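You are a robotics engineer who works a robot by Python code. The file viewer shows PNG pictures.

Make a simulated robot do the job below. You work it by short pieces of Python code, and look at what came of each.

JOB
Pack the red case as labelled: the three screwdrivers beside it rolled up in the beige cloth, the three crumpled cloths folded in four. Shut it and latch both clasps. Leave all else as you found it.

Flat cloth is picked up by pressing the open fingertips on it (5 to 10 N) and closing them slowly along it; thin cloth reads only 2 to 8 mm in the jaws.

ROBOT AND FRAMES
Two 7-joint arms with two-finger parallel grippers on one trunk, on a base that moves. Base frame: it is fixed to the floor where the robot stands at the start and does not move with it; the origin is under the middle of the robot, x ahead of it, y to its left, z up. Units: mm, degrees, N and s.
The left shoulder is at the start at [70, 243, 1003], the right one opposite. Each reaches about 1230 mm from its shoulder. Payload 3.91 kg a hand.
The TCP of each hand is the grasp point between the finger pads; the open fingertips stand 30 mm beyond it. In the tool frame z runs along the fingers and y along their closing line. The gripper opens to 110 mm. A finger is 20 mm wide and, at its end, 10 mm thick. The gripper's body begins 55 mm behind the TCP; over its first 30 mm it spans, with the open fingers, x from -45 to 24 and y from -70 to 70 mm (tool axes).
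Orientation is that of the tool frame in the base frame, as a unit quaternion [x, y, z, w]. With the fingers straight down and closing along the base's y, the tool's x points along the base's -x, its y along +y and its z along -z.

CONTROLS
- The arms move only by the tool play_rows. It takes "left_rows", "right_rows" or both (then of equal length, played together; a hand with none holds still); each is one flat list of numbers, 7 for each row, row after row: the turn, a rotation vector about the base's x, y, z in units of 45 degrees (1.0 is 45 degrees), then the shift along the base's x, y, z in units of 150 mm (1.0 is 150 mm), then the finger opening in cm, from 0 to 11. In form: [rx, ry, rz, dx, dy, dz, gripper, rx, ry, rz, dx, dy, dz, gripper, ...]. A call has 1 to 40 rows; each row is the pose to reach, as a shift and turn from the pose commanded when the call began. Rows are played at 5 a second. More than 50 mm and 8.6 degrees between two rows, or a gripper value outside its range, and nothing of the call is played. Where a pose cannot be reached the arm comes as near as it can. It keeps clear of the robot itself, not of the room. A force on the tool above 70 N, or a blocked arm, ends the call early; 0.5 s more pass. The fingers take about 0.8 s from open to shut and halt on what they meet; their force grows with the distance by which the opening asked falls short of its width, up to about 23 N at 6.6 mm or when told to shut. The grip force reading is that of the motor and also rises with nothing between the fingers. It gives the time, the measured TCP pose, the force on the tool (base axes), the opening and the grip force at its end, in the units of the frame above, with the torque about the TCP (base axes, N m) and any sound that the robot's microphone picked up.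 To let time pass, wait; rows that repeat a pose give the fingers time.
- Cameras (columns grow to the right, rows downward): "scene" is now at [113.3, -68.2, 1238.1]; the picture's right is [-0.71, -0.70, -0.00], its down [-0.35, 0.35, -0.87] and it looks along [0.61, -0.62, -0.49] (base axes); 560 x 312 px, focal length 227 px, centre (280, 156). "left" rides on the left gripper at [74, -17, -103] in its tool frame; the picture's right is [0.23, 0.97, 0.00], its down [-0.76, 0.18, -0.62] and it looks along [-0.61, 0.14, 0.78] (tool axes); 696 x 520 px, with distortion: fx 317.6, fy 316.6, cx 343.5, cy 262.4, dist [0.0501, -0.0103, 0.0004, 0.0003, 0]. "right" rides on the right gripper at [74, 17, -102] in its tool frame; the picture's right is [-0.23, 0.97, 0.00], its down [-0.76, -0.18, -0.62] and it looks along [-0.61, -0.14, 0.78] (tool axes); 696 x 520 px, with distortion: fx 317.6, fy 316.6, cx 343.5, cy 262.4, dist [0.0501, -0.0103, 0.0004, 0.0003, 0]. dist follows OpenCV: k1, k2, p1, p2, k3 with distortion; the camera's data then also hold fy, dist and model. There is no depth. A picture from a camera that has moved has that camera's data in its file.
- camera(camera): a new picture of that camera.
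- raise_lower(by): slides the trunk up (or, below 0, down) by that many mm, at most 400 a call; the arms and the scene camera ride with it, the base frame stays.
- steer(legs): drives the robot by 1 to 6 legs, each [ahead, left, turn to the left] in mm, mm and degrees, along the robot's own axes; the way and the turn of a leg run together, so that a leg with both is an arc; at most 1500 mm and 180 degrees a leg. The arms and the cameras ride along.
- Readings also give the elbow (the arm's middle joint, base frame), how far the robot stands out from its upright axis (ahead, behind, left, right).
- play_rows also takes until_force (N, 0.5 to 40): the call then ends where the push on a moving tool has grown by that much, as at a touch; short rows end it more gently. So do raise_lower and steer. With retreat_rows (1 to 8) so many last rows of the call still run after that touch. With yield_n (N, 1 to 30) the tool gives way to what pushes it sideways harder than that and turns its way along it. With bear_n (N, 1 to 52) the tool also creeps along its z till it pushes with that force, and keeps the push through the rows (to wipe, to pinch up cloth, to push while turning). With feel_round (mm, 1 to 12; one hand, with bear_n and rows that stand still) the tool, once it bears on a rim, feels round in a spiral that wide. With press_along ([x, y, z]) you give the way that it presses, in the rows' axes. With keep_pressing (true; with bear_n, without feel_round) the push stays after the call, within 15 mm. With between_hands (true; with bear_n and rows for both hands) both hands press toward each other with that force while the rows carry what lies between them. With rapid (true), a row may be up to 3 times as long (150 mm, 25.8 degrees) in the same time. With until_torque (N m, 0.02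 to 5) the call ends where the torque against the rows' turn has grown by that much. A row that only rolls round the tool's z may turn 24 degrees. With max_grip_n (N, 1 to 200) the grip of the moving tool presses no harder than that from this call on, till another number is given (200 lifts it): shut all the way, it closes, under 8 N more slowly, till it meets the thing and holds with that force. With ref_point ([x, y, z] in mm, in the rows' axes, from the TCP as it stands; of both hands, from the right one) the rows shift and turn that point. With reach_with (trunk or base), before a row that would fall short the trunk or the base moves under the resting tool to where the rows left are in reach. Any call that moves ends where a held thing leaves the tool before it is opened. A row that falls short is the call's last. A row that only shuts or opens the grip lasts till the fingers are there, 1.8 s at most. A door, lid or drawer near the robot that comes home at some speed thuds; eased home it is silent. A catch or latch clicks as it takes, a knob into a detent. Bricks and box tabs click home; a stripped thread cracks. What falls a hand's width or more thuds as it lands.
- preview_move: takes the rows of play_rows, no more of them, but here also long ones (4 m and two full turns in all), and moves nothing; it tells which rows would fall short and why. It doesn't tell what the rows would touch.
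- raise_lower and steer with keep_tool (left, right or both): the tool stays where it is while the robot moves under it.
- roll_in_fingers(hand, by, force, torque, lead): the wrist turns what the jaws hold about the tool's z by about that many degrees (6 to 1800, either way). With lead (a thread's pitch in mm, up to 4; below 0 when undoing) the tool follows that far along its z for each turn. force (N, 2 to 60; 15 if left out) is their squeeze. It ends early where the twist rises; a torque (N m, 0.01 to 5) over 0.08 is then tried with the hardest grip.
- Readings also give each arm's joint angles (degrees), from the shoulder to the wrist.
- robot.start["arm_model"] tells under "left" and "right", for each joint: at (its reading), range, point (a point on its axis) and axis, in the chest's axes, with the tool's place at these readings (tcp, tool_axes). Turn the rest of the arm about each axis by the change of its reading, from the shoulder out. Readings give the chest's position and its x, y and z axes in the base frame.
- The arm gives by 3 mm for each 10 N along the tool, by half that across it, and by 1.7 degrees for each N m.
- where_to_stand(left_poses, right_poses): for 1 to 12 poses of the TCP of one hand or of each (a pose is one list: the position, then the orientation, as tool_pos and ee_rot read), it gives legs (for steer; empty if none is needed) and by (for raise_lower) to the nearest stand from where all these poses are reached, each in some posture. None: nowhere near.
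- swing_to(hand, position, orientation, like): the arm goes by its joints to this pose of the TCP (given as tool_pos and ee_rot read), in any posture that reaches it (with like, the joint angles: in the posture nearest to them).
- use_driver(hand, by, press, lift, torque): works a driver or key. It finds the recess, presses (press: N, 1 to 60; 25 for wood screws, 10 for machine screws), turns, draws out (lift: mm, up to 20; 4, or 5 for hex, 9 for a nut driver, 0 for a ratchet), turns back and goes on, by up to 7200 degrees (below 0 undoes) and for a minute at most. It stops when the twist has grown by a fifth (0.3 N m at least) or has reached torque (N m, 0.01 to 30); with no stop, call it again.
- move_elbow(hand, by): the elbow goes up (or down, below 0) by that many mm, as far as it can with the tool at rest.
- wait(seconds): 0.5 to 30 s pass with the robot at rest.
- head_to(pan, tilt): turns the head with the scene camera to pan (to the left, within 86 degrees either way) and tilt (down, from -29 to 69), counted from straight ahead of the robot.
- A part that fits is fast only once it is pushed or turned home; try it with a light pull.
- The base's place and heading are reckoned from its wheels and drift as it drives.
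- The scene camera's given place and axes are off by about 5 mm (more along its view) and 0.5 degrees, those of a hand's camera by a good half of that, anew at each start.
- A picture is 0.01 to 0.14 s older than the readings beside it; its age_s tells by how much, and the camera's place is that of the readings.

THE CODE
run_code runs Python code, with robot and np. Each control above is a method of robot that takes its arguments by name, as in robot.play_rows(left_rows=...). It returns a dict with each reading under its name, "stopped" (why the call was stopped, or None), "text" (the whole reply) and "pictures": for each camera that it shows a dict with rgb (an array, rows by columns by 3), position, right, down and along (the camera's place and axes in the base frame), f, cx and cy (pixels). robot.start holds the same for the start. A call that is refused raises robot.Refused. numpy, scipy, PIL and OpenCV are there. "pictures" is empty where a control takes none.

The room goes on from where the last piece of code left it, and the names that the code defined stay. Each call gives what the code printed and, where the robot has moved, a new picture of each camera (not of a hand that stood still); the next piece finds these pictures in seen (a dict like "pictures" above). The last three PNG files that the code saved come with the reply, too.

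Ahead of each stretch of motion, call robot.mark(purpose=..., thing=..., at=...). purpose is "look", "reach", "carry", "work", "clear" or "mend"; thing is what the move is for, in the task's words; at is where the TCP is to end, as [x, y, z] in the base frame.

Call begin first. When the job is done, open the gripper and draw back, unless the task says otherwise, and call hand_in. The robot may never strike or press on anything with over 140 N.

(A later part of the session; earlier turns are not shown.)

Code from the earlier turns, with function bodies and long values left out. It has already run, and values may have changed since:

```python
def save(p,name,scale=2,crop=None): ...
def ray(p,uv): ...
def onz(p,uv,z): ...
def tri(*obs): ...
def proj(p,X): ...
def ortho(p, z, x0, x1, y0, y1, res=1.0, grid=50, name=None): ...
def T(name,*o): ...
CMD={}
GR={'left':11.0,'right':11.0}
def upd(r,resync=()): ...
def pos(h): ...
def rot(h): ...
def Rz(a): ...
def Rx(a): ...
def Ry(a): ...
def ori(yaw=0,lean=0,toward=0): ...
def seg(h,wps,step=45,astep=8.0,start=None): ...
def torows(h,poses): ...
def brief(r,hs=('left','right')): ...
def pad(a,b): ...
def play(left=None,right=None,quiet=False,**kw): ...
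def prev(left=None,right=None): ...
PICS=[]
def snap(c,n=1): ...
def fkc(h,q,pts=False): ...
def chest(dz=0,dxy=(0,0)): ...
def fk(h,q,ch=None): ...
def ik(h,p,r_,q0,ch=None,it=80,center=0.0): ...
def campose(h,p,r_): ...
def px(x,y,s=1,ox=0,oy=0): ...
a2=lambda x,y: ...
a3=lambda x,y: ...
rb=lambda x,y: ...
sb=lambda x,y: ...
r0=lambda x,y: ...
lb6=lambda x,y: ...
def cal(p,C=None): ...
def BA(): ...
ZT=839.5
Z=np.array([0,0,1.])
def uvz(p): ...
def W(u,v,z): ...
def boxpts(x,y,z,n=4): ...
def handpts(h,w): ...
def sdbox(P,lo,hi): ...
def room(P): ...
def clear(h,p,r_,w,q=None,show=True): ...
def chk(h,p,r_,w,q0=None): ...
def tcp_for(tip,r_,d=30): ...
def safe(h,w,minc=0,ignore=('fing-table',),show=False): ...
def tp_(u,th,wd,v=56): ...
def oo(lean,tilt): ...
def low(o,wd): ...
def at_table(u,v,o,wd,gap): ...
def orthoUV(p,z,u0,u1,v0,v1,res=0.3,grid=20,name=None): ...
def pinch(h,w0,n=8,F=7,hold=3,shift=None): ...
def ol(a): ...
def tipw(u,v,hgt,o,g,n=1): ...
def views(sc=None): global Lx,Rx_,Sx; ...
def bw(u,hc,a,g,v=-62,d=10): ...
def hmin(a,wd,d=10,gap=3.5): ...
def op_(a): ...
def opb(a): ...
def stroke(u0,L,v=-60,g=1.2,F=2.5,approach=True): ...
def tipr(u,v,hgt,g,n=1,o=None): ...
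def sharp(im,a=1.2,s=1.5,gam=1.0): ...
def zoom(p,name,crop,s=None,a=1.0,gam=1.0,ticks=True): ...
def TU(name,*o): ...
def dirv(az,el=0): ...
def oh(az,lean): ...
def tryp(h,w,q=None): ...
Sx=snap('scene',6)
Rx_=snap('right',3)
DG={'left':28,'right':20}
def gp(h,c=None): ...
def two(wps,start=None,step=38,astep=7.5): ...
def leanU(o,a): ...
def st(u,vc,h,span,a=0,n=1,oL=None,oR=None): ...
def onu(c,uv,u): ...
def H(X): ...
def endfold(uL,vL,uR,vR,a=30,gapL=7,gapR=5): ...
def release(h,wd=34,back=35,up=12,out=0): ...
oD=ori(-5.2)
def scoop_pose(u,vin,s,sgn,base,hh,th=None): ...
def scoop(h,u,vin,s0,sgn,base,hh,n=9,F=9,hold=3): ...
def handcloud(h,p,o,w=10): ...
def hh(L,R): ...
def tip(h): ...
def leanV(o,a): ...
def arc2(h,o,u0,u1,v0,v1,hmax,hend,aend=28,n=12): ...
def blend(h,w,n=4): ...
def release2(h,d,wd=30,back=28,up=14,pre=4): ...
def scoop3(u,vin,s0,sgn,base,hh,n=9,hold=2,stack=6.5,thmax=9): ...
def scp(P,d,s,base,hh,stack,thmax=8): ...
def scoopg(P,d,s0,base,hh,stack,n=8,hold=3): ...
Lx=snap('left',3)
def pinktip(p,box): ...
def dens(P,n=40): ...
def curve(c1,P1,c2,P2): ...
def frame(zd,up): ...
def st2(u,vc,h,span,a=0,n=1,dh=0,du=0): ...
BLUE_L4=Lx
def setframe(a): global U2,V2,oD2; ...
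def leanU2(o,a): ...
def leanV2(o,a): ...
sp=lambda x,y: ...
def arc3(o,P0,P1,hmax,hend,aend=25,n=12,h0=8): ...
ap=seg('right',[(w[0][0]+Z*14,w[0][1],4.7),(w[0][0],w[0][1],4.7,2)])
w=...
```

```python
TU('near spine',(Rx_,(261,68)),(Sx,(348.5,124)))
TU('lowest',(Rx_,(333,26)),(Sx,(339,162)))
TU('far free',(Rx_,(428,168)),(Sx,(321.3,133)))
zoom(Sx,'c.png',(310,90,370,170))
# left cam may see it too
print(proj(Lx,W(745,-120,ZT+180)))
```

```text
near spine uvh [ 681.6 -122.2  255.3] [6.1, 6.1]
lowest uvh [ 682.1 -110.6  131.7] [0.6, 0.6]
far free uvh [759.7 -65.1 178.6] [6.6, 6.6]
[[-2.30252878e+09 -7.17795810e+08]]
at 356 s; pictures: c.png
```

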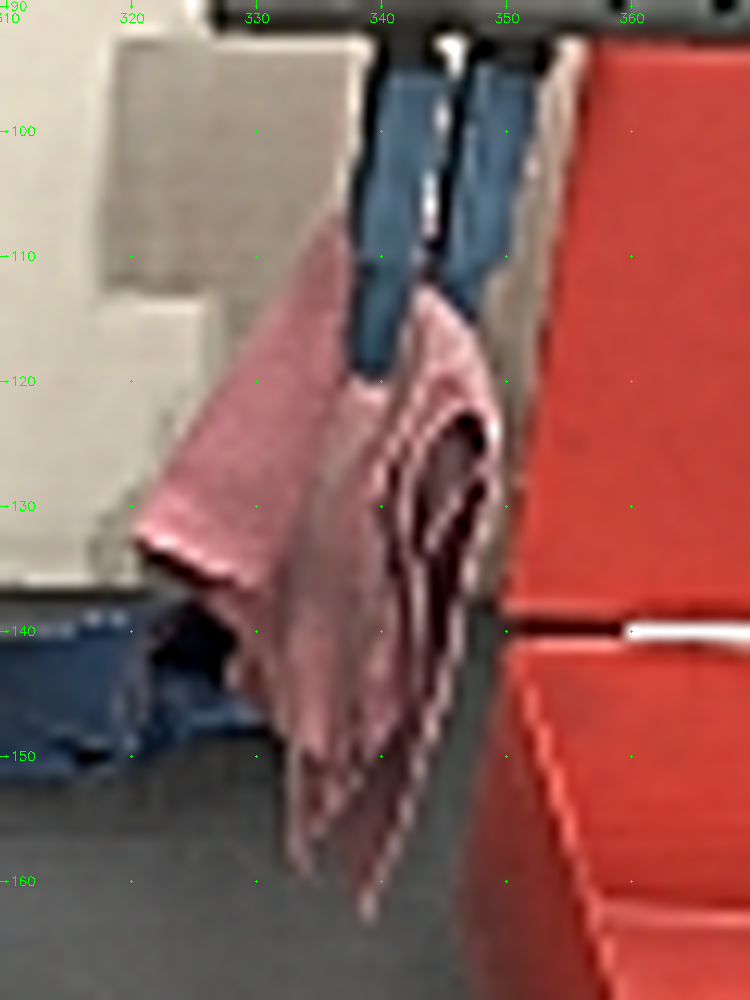

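```python
w=seg('right',[tipw(756,-215,228,oD,0,3),tipw(757,-246,185,oD,0,2),tipw(757,-248,118,oD,0,3)])
safe('right',w,ignore=('fing-table','fing-case'))
robot.mark(purpose='carry',thing='folded pink cloth',at=tipw(757,-318,24,oD,0)[0].round().tolist())
r=play(right=w)
views((330,90,480,230))
save(Sx,'c.png',7,(330,90,480,230))
```

```text
right rows 8 worst ('body-lid', np.float64(63.933619359472154), 7) ikerr 0.0 qend [ 98.  58. -95. 109.  94. -90.  56.]
t 358.4 stopped: None
  right [731.5, -316.4, 986.2] F [0.0, 0.3, 0.2] w 3.6 gf 22.8 q [97.6, 57.8, -95.3, 109.2, 93.7, -89.6, 56.6] elb [387.0, -680.0, 1176.0]
  > right joints allow a turn about the tool's z of: [110.0, -220.0]
at 359 s; pictures: scene, right, a.png, b.png, c.png
```

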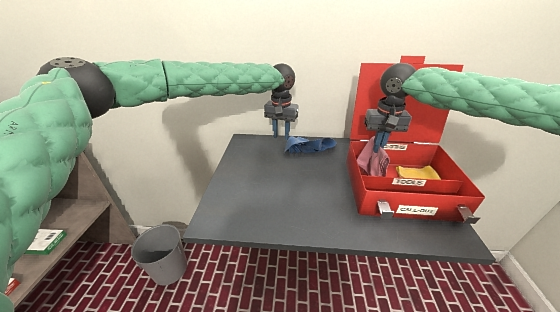

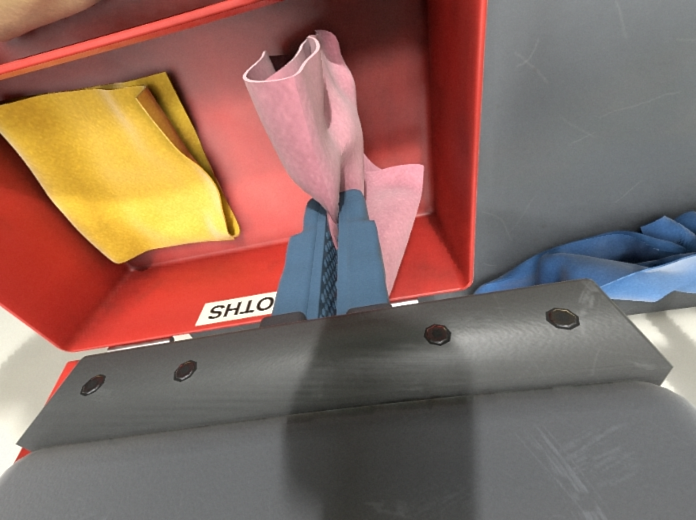

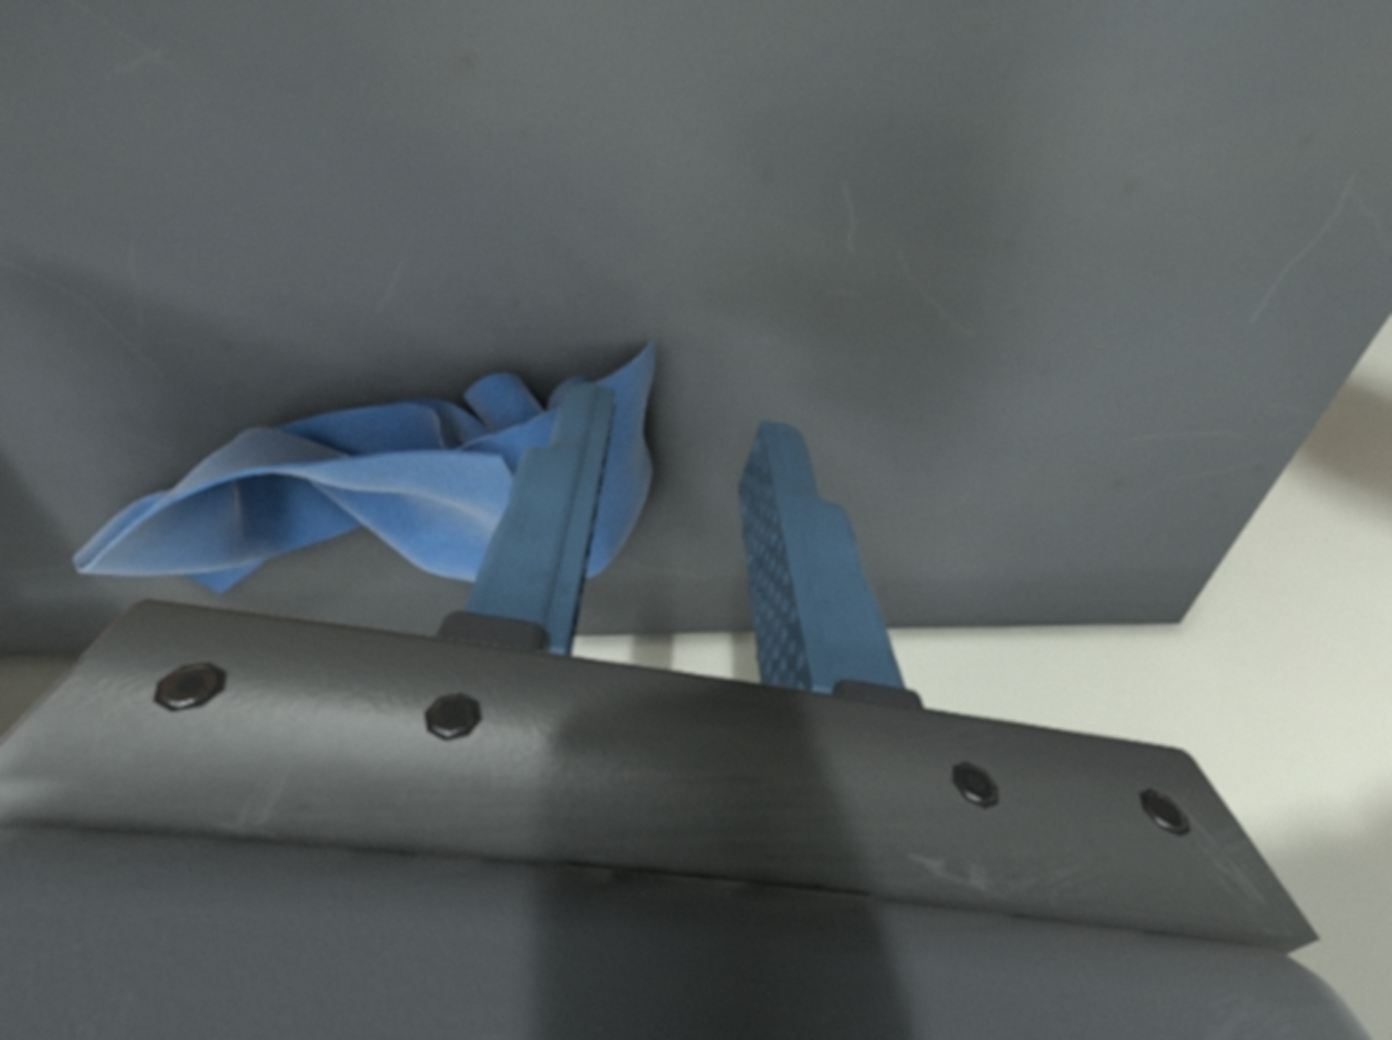

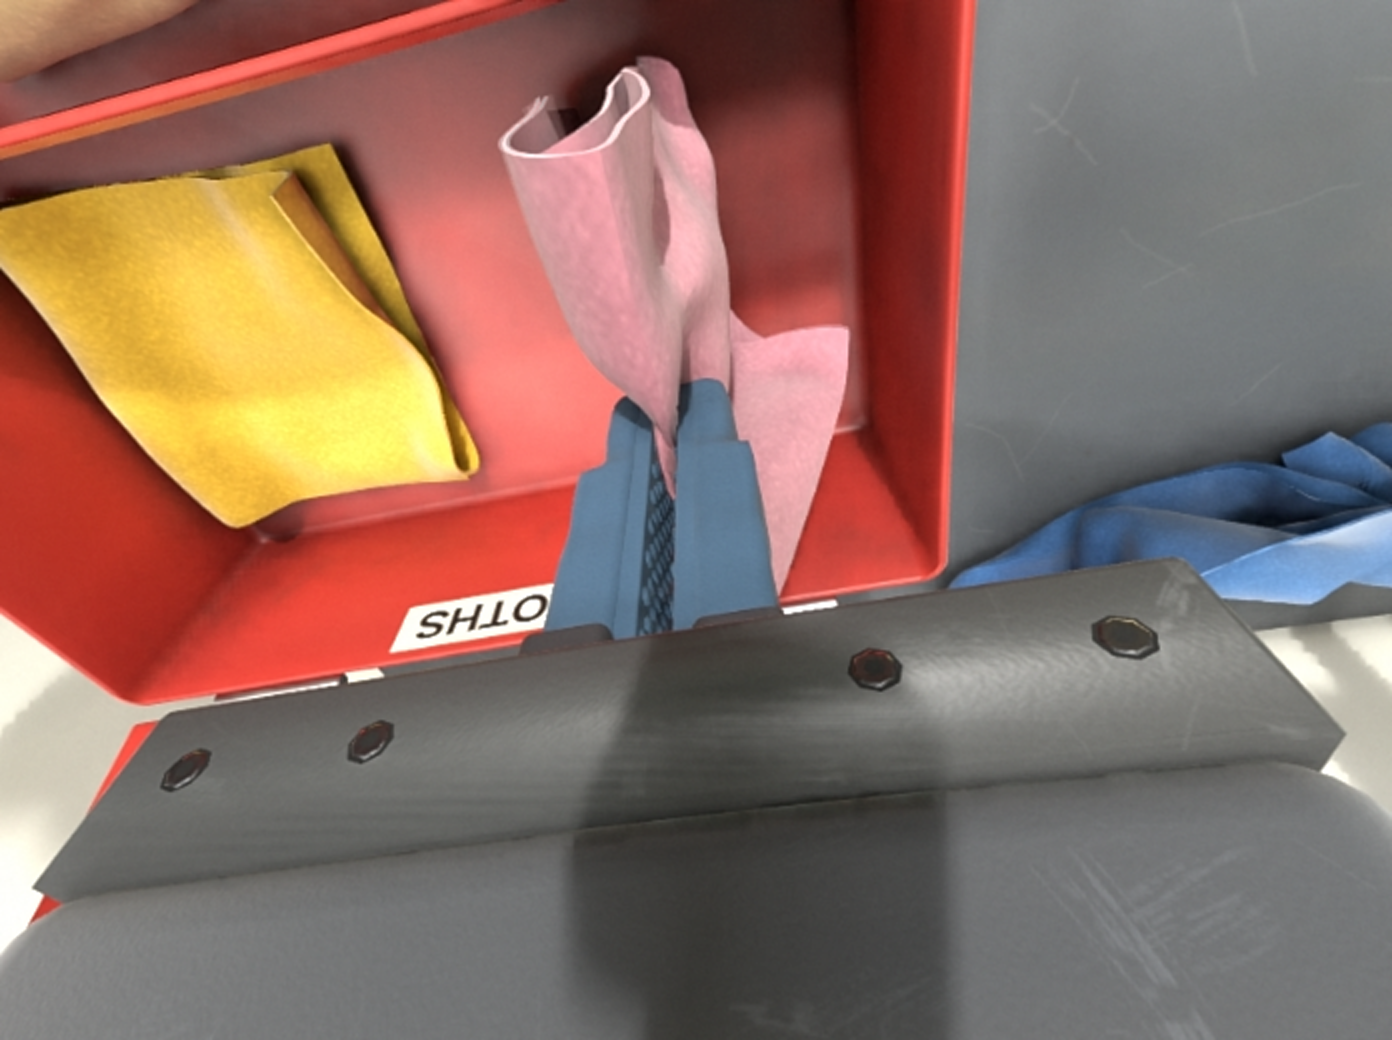

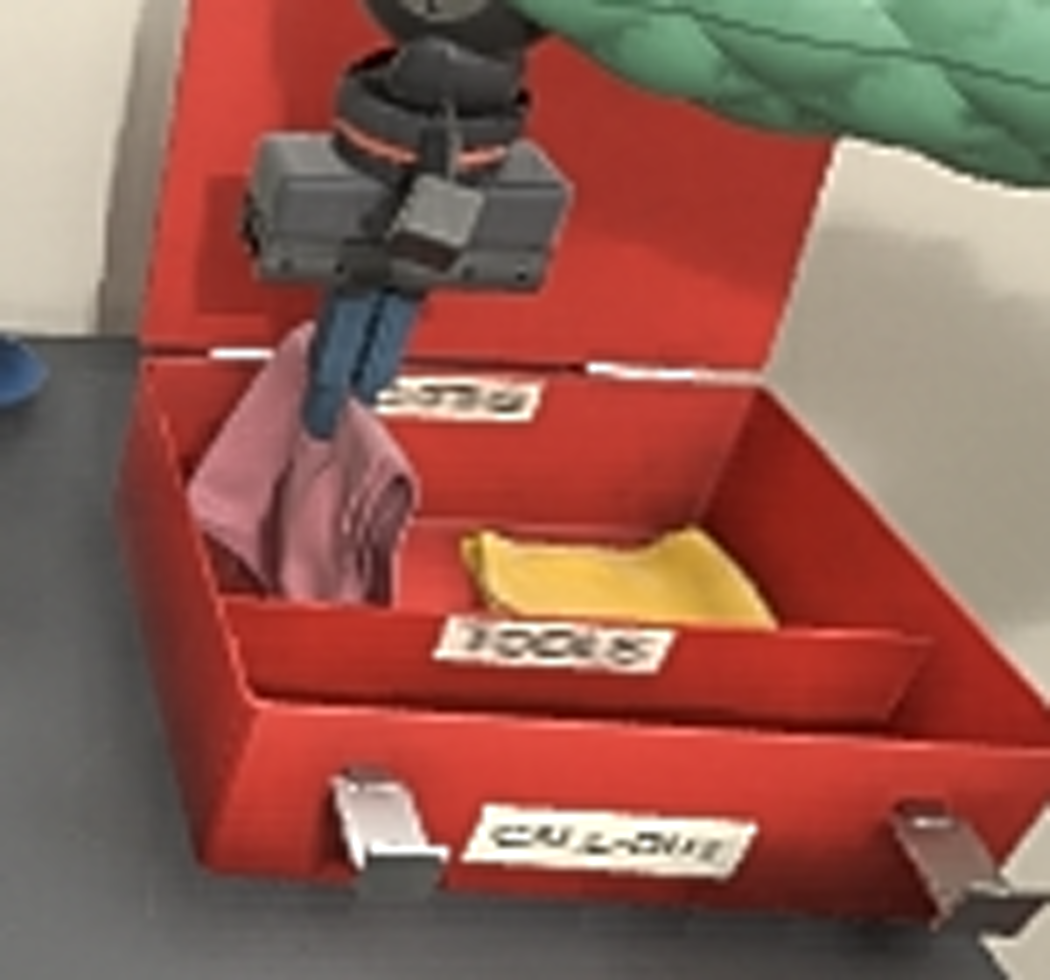

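```python
w=seg('right',[tipw(757,-256,103,oD,0,1),tipw(757,-280,84,oD,0,2),tipw(757,-315,55,oD,0,2),tipw(757,-342,27,oD,0,2)])
safe('right',w,ignore=('fing-table','fing-case'))
r=play(right=w)
views((330,90,480,230))
save(Sx,'c.png',7,(330,90,480,230))
```

```text
right rows 7 worst ('body-case', np.float64(11.5), 6) ikerr 0.2 qend [ 93.  65. -98. 108.  89. -84.  48.]
t 361.1 stopped: None
  right [722.8, -409.8, 895.5] F [0.0, 0.3, 0.3] w 3.6 gf 22.9 q [90.7, 65.1, -97.1, 107.8, 87.9, -83.5, 48.2] elb [331.0, -717.0, 1141.1]
  > right joints allow a turn about the tool's z of: [120.0, -220.0]
at 361 s; pictures: scene, right, a.png, b.png, c.png
```

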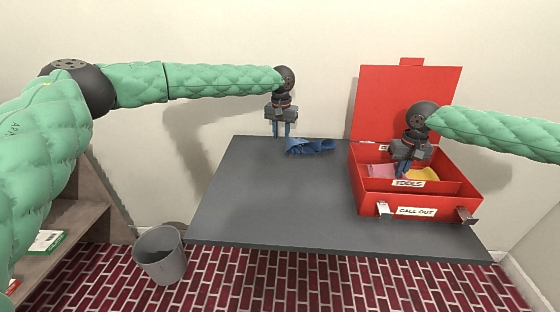

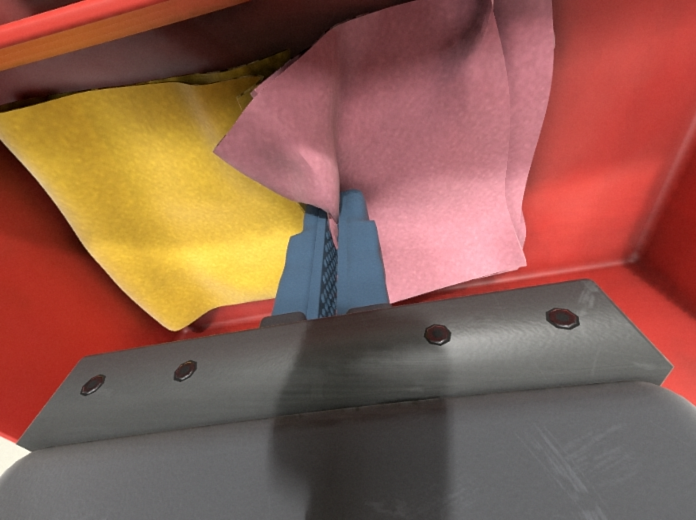

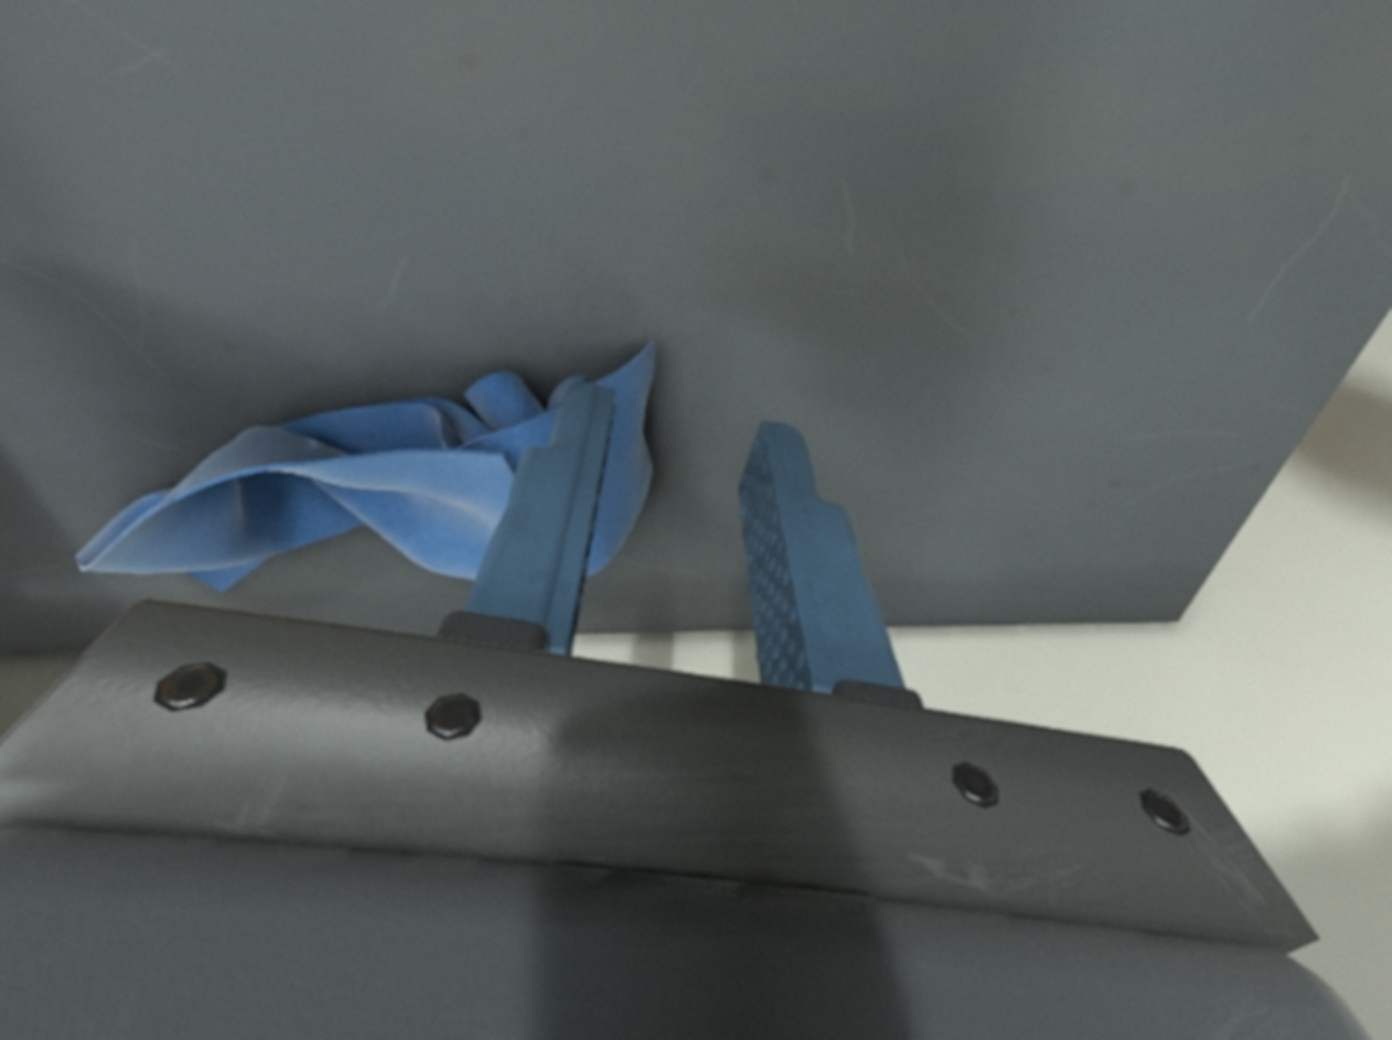

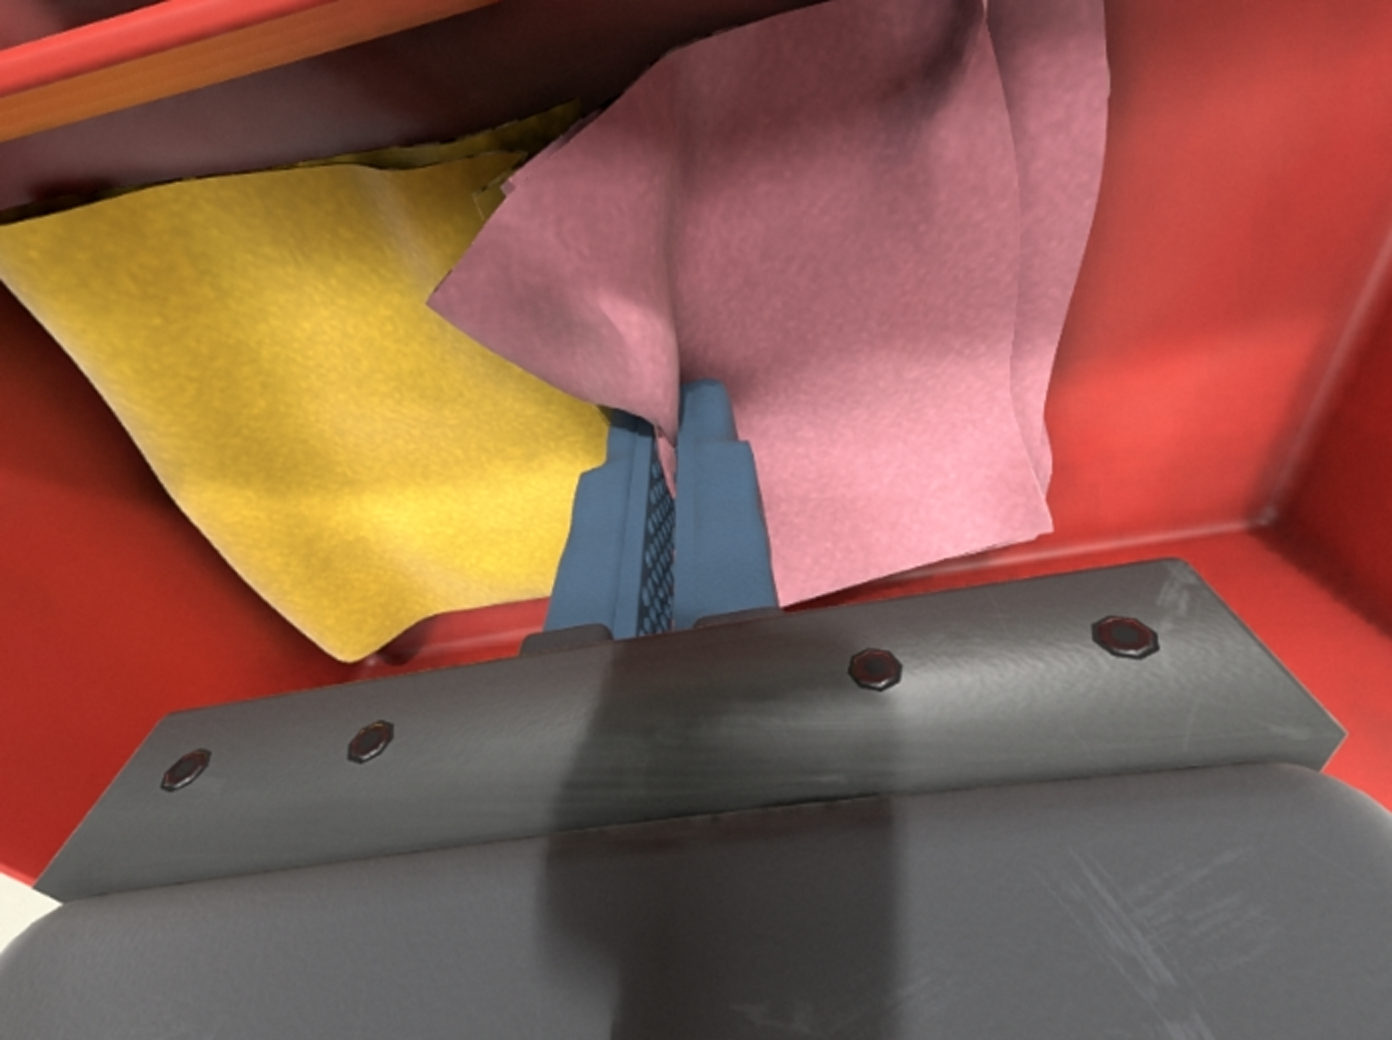

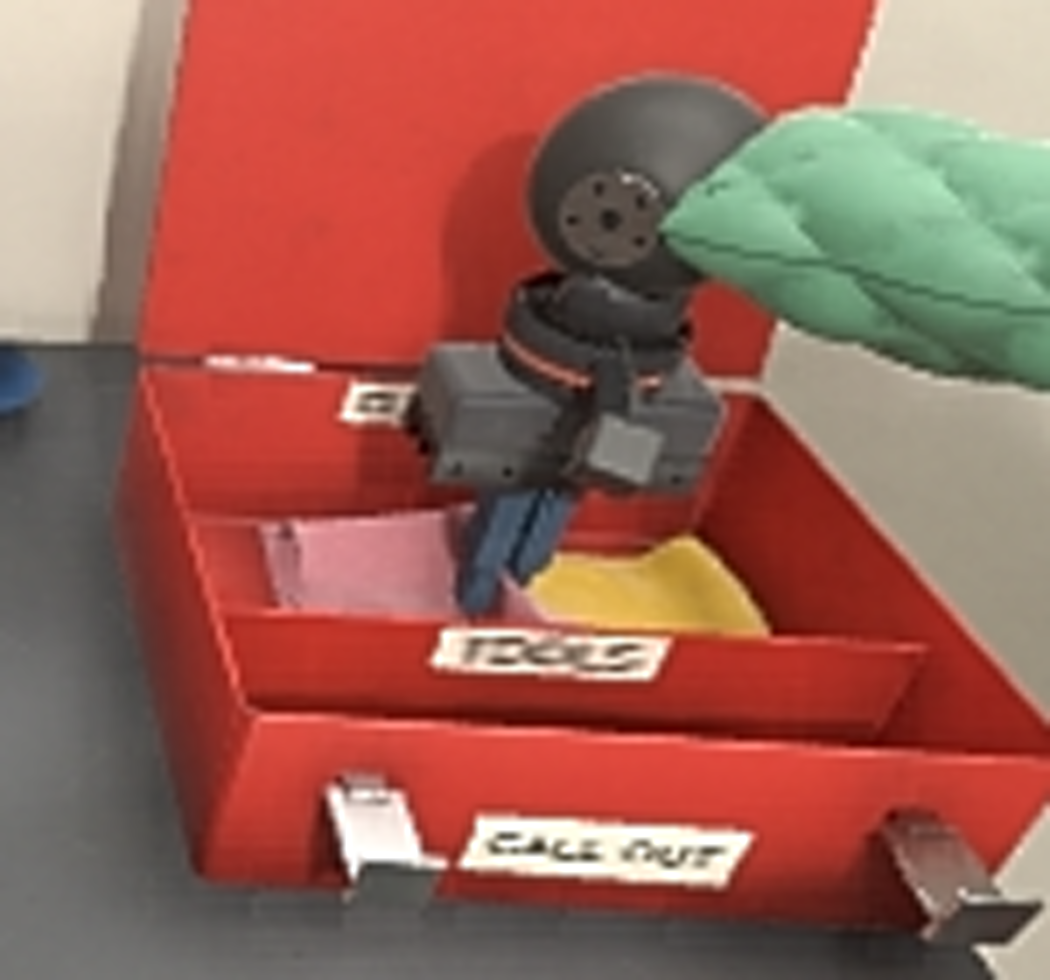

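```python
w=seg('right',[tipw(757,-358,29,oD,3.6,4),tipw(757,-362,70,oD,3.6,2),tipw(735,-310,165,oD,4.5,3)])
safe('right',w,ignore=('fing-table','fing-case'))
robot.mark(purpose='clear',thing='folded pink cloth',at=w[-1][0].round().tolist())
r=play(right=w)
views((330,90,480,230))
save(Sx,'a.png',7,(330,90,480,230))
orthoUV(Rx_,ZT+10,660,850,-490,-170,0.3,20,'c.png')
```

```text
right rows 9 worst ('body-case', np.float64(12.0), 0) ikerr 0.1 qend [ 99.  64. -92. 111.  96. -94.  52.]
t 364.0 stopped: None
  right [704.0, -374.9, 1032.9] F [-0.3, 0.2, 0.5] w 45.2 gf 0.0 q [99.1, 64.1, -92.0, 111.1, 95.5, -94.1, 52.5] elb [337.0, -713.0, 1181.0]
  > right joints allow a turn about the tool's z of: [120.0, -220.0]
at 364 s; pictures: scene, right, b.png, a.png, c.png
```

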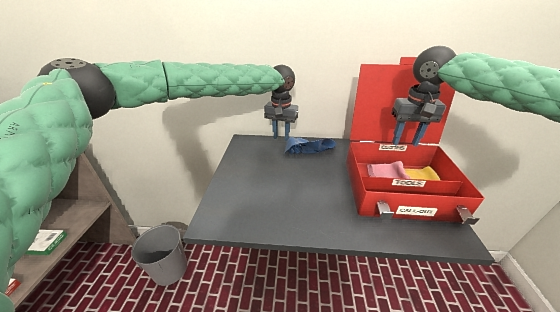

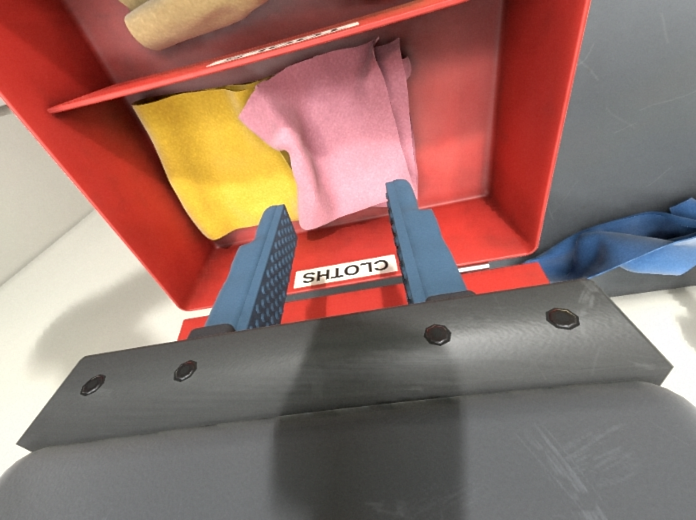

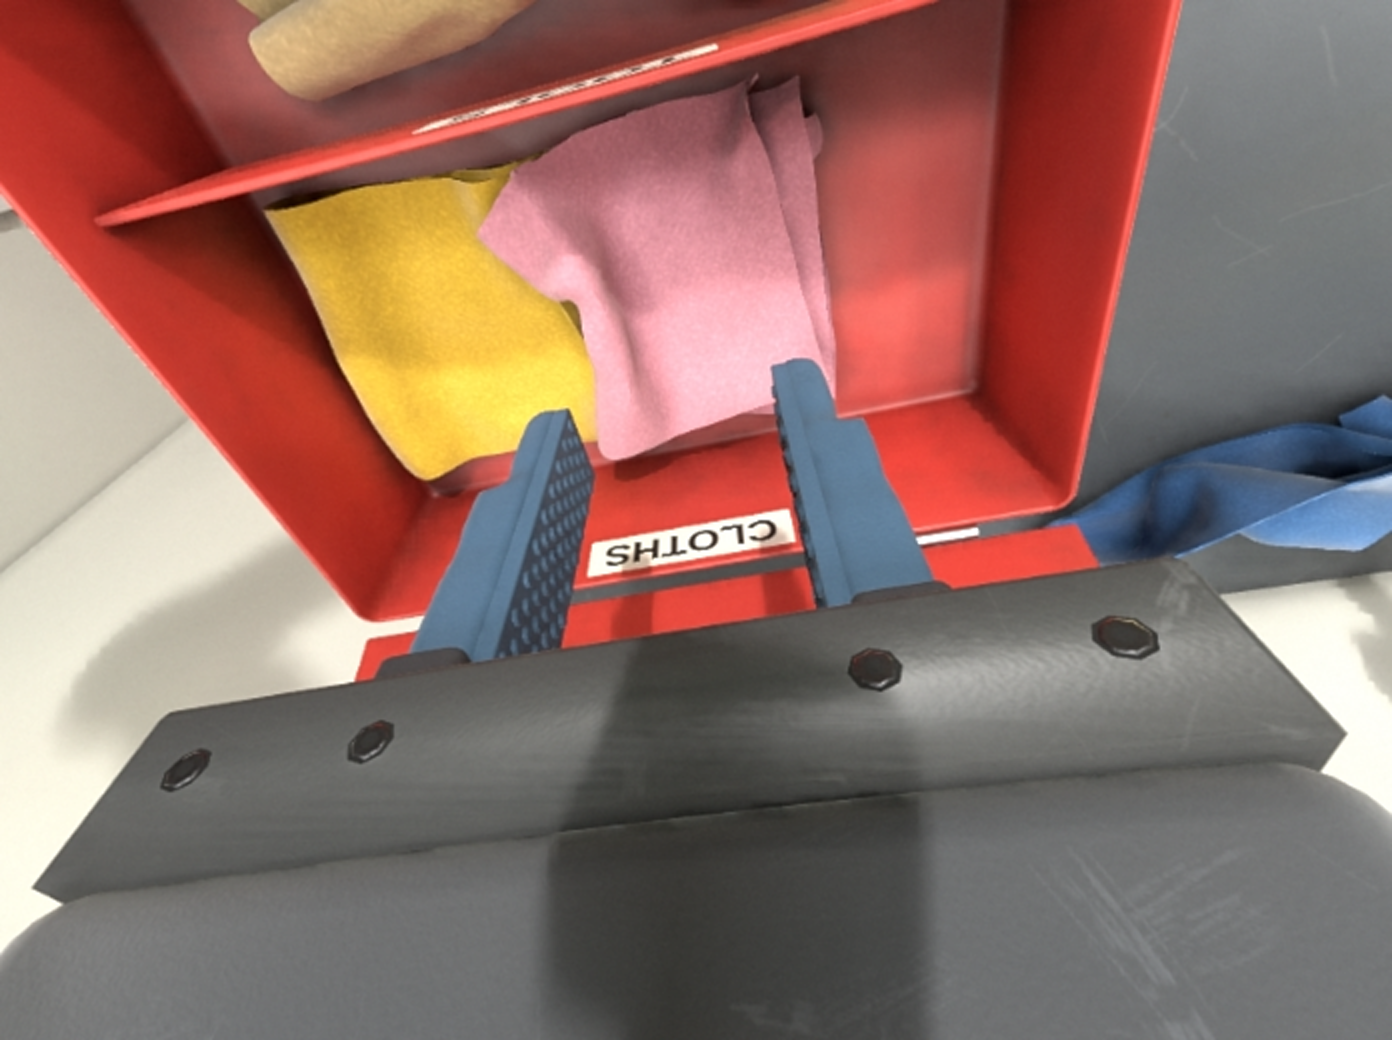

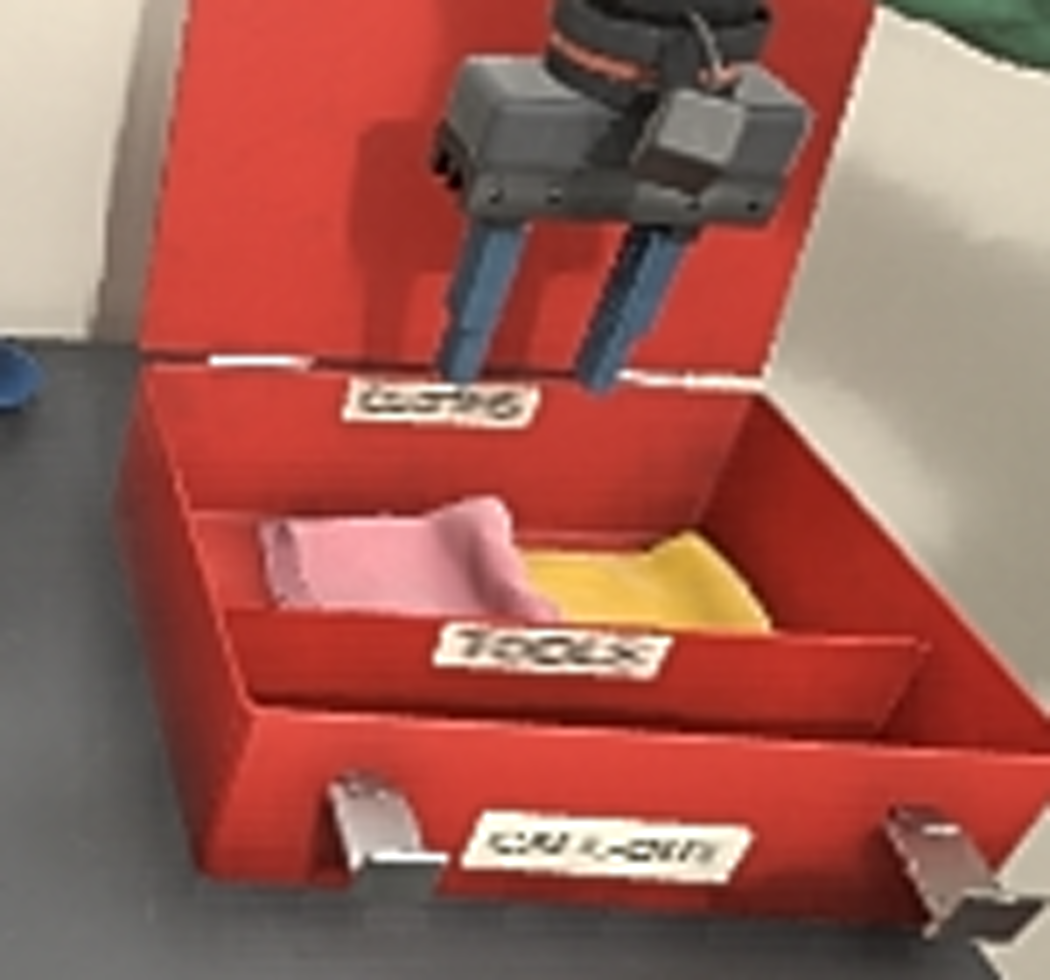

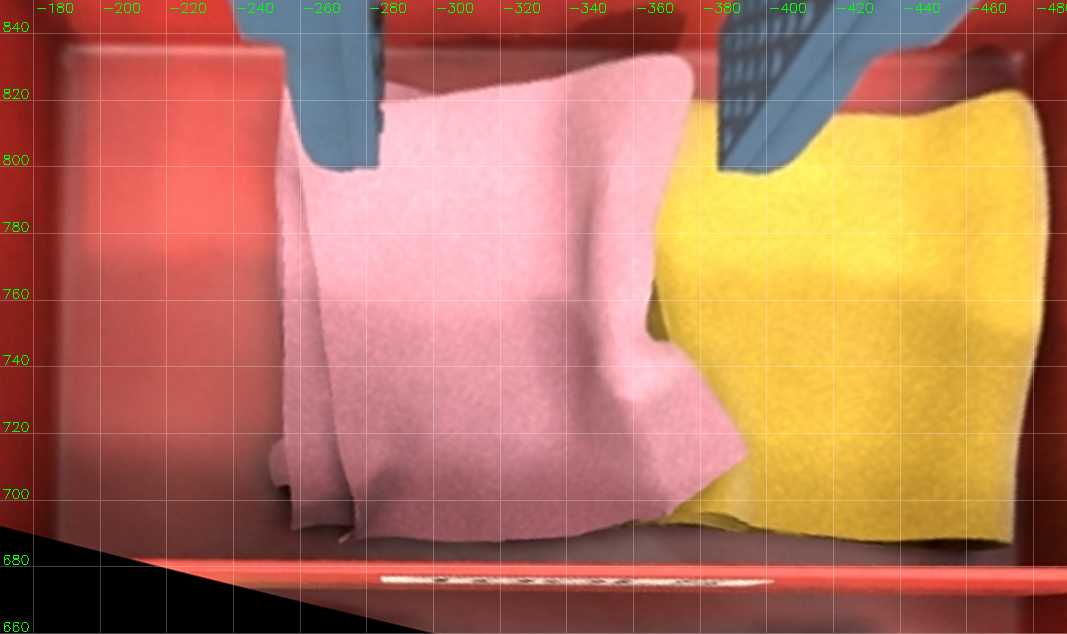

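```python
PINK_IN=Rx_
Lx=snap('left',4)
zoom(Lx,'a.png',(25,155,345,310),gam=0.8)
for n in ['BLUE_R','BLUE_R2','BLUE_R3','BLUE_R4','BLUE_L3','BLUE_L4']:
    p=globals()[n]
    print(n,H(p['position']),proj(p,W(883,50,ZT+5)),proj(p,W(940,-60,ZT+30)))
for i,p in enumerate(PICS[-40:]):
    print(len(PICS)-40+i,p['cam'],H(p['position']),proj(p,W(900,20,ZT+30)).round())
```

```text
BLUE_R [ 751.6 -128.5  195.8] [[200.3012433  221.93295964]] [[-46.3586629 155.3566535]]
BLUE_R2 [664.2 -89.6 355.7] [[507.73677535 192.99445912]] [[423.59883031 262.01729254]]
BLUE_R3 [528.9 -95.8 367.4] [[ 77.31327464 165.8600791 ]] [[-93.72306005  89.29101671]]
BLUE_R4 [763.7 -96.1 214.3] [[209.30076209 223.97366827]] [[-28.06705111 121.62038104]]
BLUE_L3 [521.3 279.3 372.9] [[544.50059473 223.83768384]] [[527.23328159 286.51043139]]
BLUE_L4 [756.8 289.5 209.8] [[418.19453337 291.13164624]] [[418.08981204 366.65909739]]
214 left [756.8 289.5 209.8] [[419. 330.]]
215 right [763.7 -96.1 214.3] [[156. 221.]]
216 scene [141.   13.  523.6] [[295. 148.]]
217 left [554.4 285.2 100.9] [[493. 297.]]
218 right [ 539.1 -110.9  102.8] [[ 69. 206.]]
219 scene [139.   13.4 524.5] [[296. 149.]]
220 left [584.4 192.9 229.9] [[308. 393.]]
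221 right [524.2  -4.7 199.9] [[443. 420.]]
222 scene [140.   12.9 523. ] [[295. 148.]]
223 left [699.7 -29.7 208.3] [[369. 452.]]
224 right [525.9   6.7 136.1] [[480. 476.]]
225 scene [140.6  11.5 524. ] [[295. 148.]]
226 left [652.9 -46.1 152.4] [[384. 578.]]
227 right [487.4  31.9 106.9] [[450. 375.]]
228 scene [140.1  11.3 523.6] [[295. 148.]]
229 left [692.3 240.9 160.5] [[ 83. 441.]]
230 right [516.6 264.7 101.8] [[290. 348.]]
231 scene [140.7  15.4 524.7] [[296. 149.]]
232 left [797.3  65.9 213.8] [[276. 212.]]
233 right [577.2 139.1 209.5] [[305. 402.]]
234 scene [141.7  12.9 522.8] [[295. 148.]]
235 left [797.3  65.9 213.8] [[276. 212.]]
236 right [577.2 139.1 209.5] [[305. 402.]]
237 scene [141.7  12.9 522.8] [[295. 148.]]
238 left [796.6  65.5 214.4] [[277. 212.]]
239 right [588.  133.7 138.4] [[298. 505.]]
240 scene [141.4  12.6 521. ] [[295. 148.]]
241 left [796.8  65.  214.4] [[277. 212.]]
242 right [ 672.2 -102.5  360.5] [[490. 213.]]
243 scene [141.5  11.8 523.3] [[295. 148.]]
244 left [796.7  64.7 214.5] [[278. 212.]]
245 right [ 683.7 -230.8  249. ] [[711. 238.]]
246 scene [141.3  10.9 523.6] [[295. 148.]]
247 left [796.4  64.9 214.7] [[278. 212.]]
248 right [ 683.5 -324.6  157.9] [[1028.  300.]]
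249 scene [141.2  10.3 528.8] [[295. 149.]]
250 left [796.4  64.8 214.7] [[278. 212.]]
251 right [ 661.9 -291.6  295.1] [[733. 216.]]
252 scene [141.2  10.5 526.9] [[295. 149.]]
253 left [796.4  64.8 214.7] [[278. 212.]]
at 364 s; pictures: a.png
```

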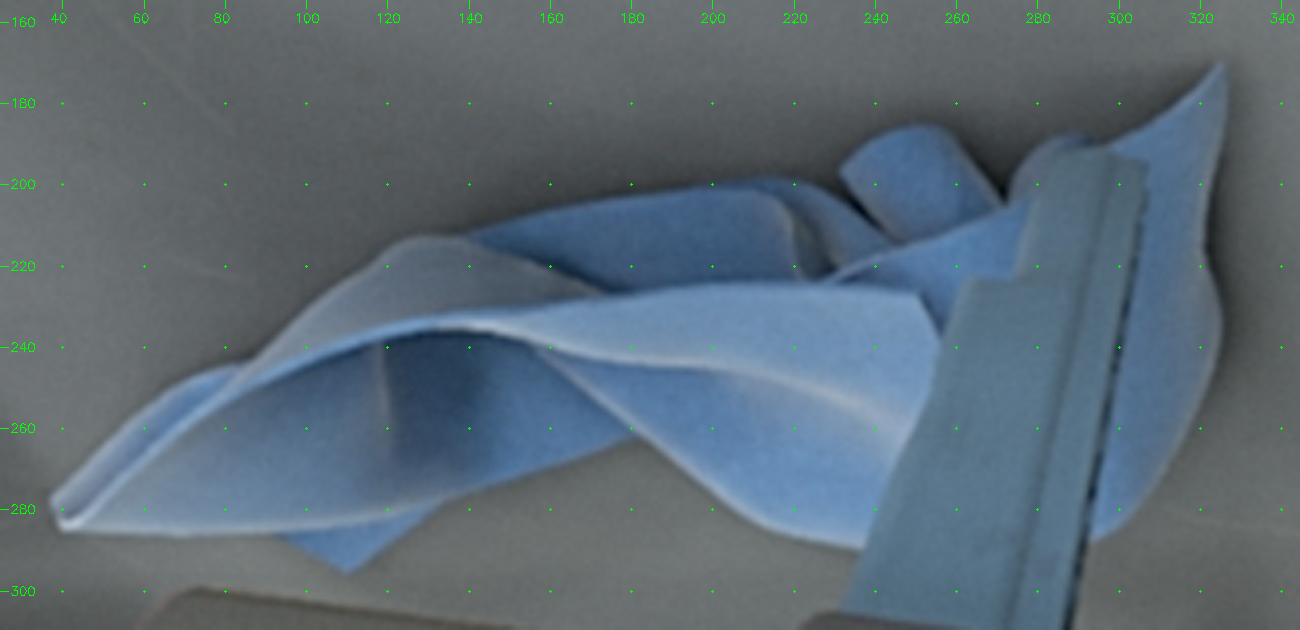

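```python
zoom(BLUE_L4,'a.png',(365,260,485,410),gam=0.75)
zoom(PICS[242],'b.png',(395,170,525,275),gam=0.75)
zoom(PICS[217],'c.png',(440,260,540,340),gam=0.75)
```

```text
at 364 s; pictures: a.png, b.png, c.png
```

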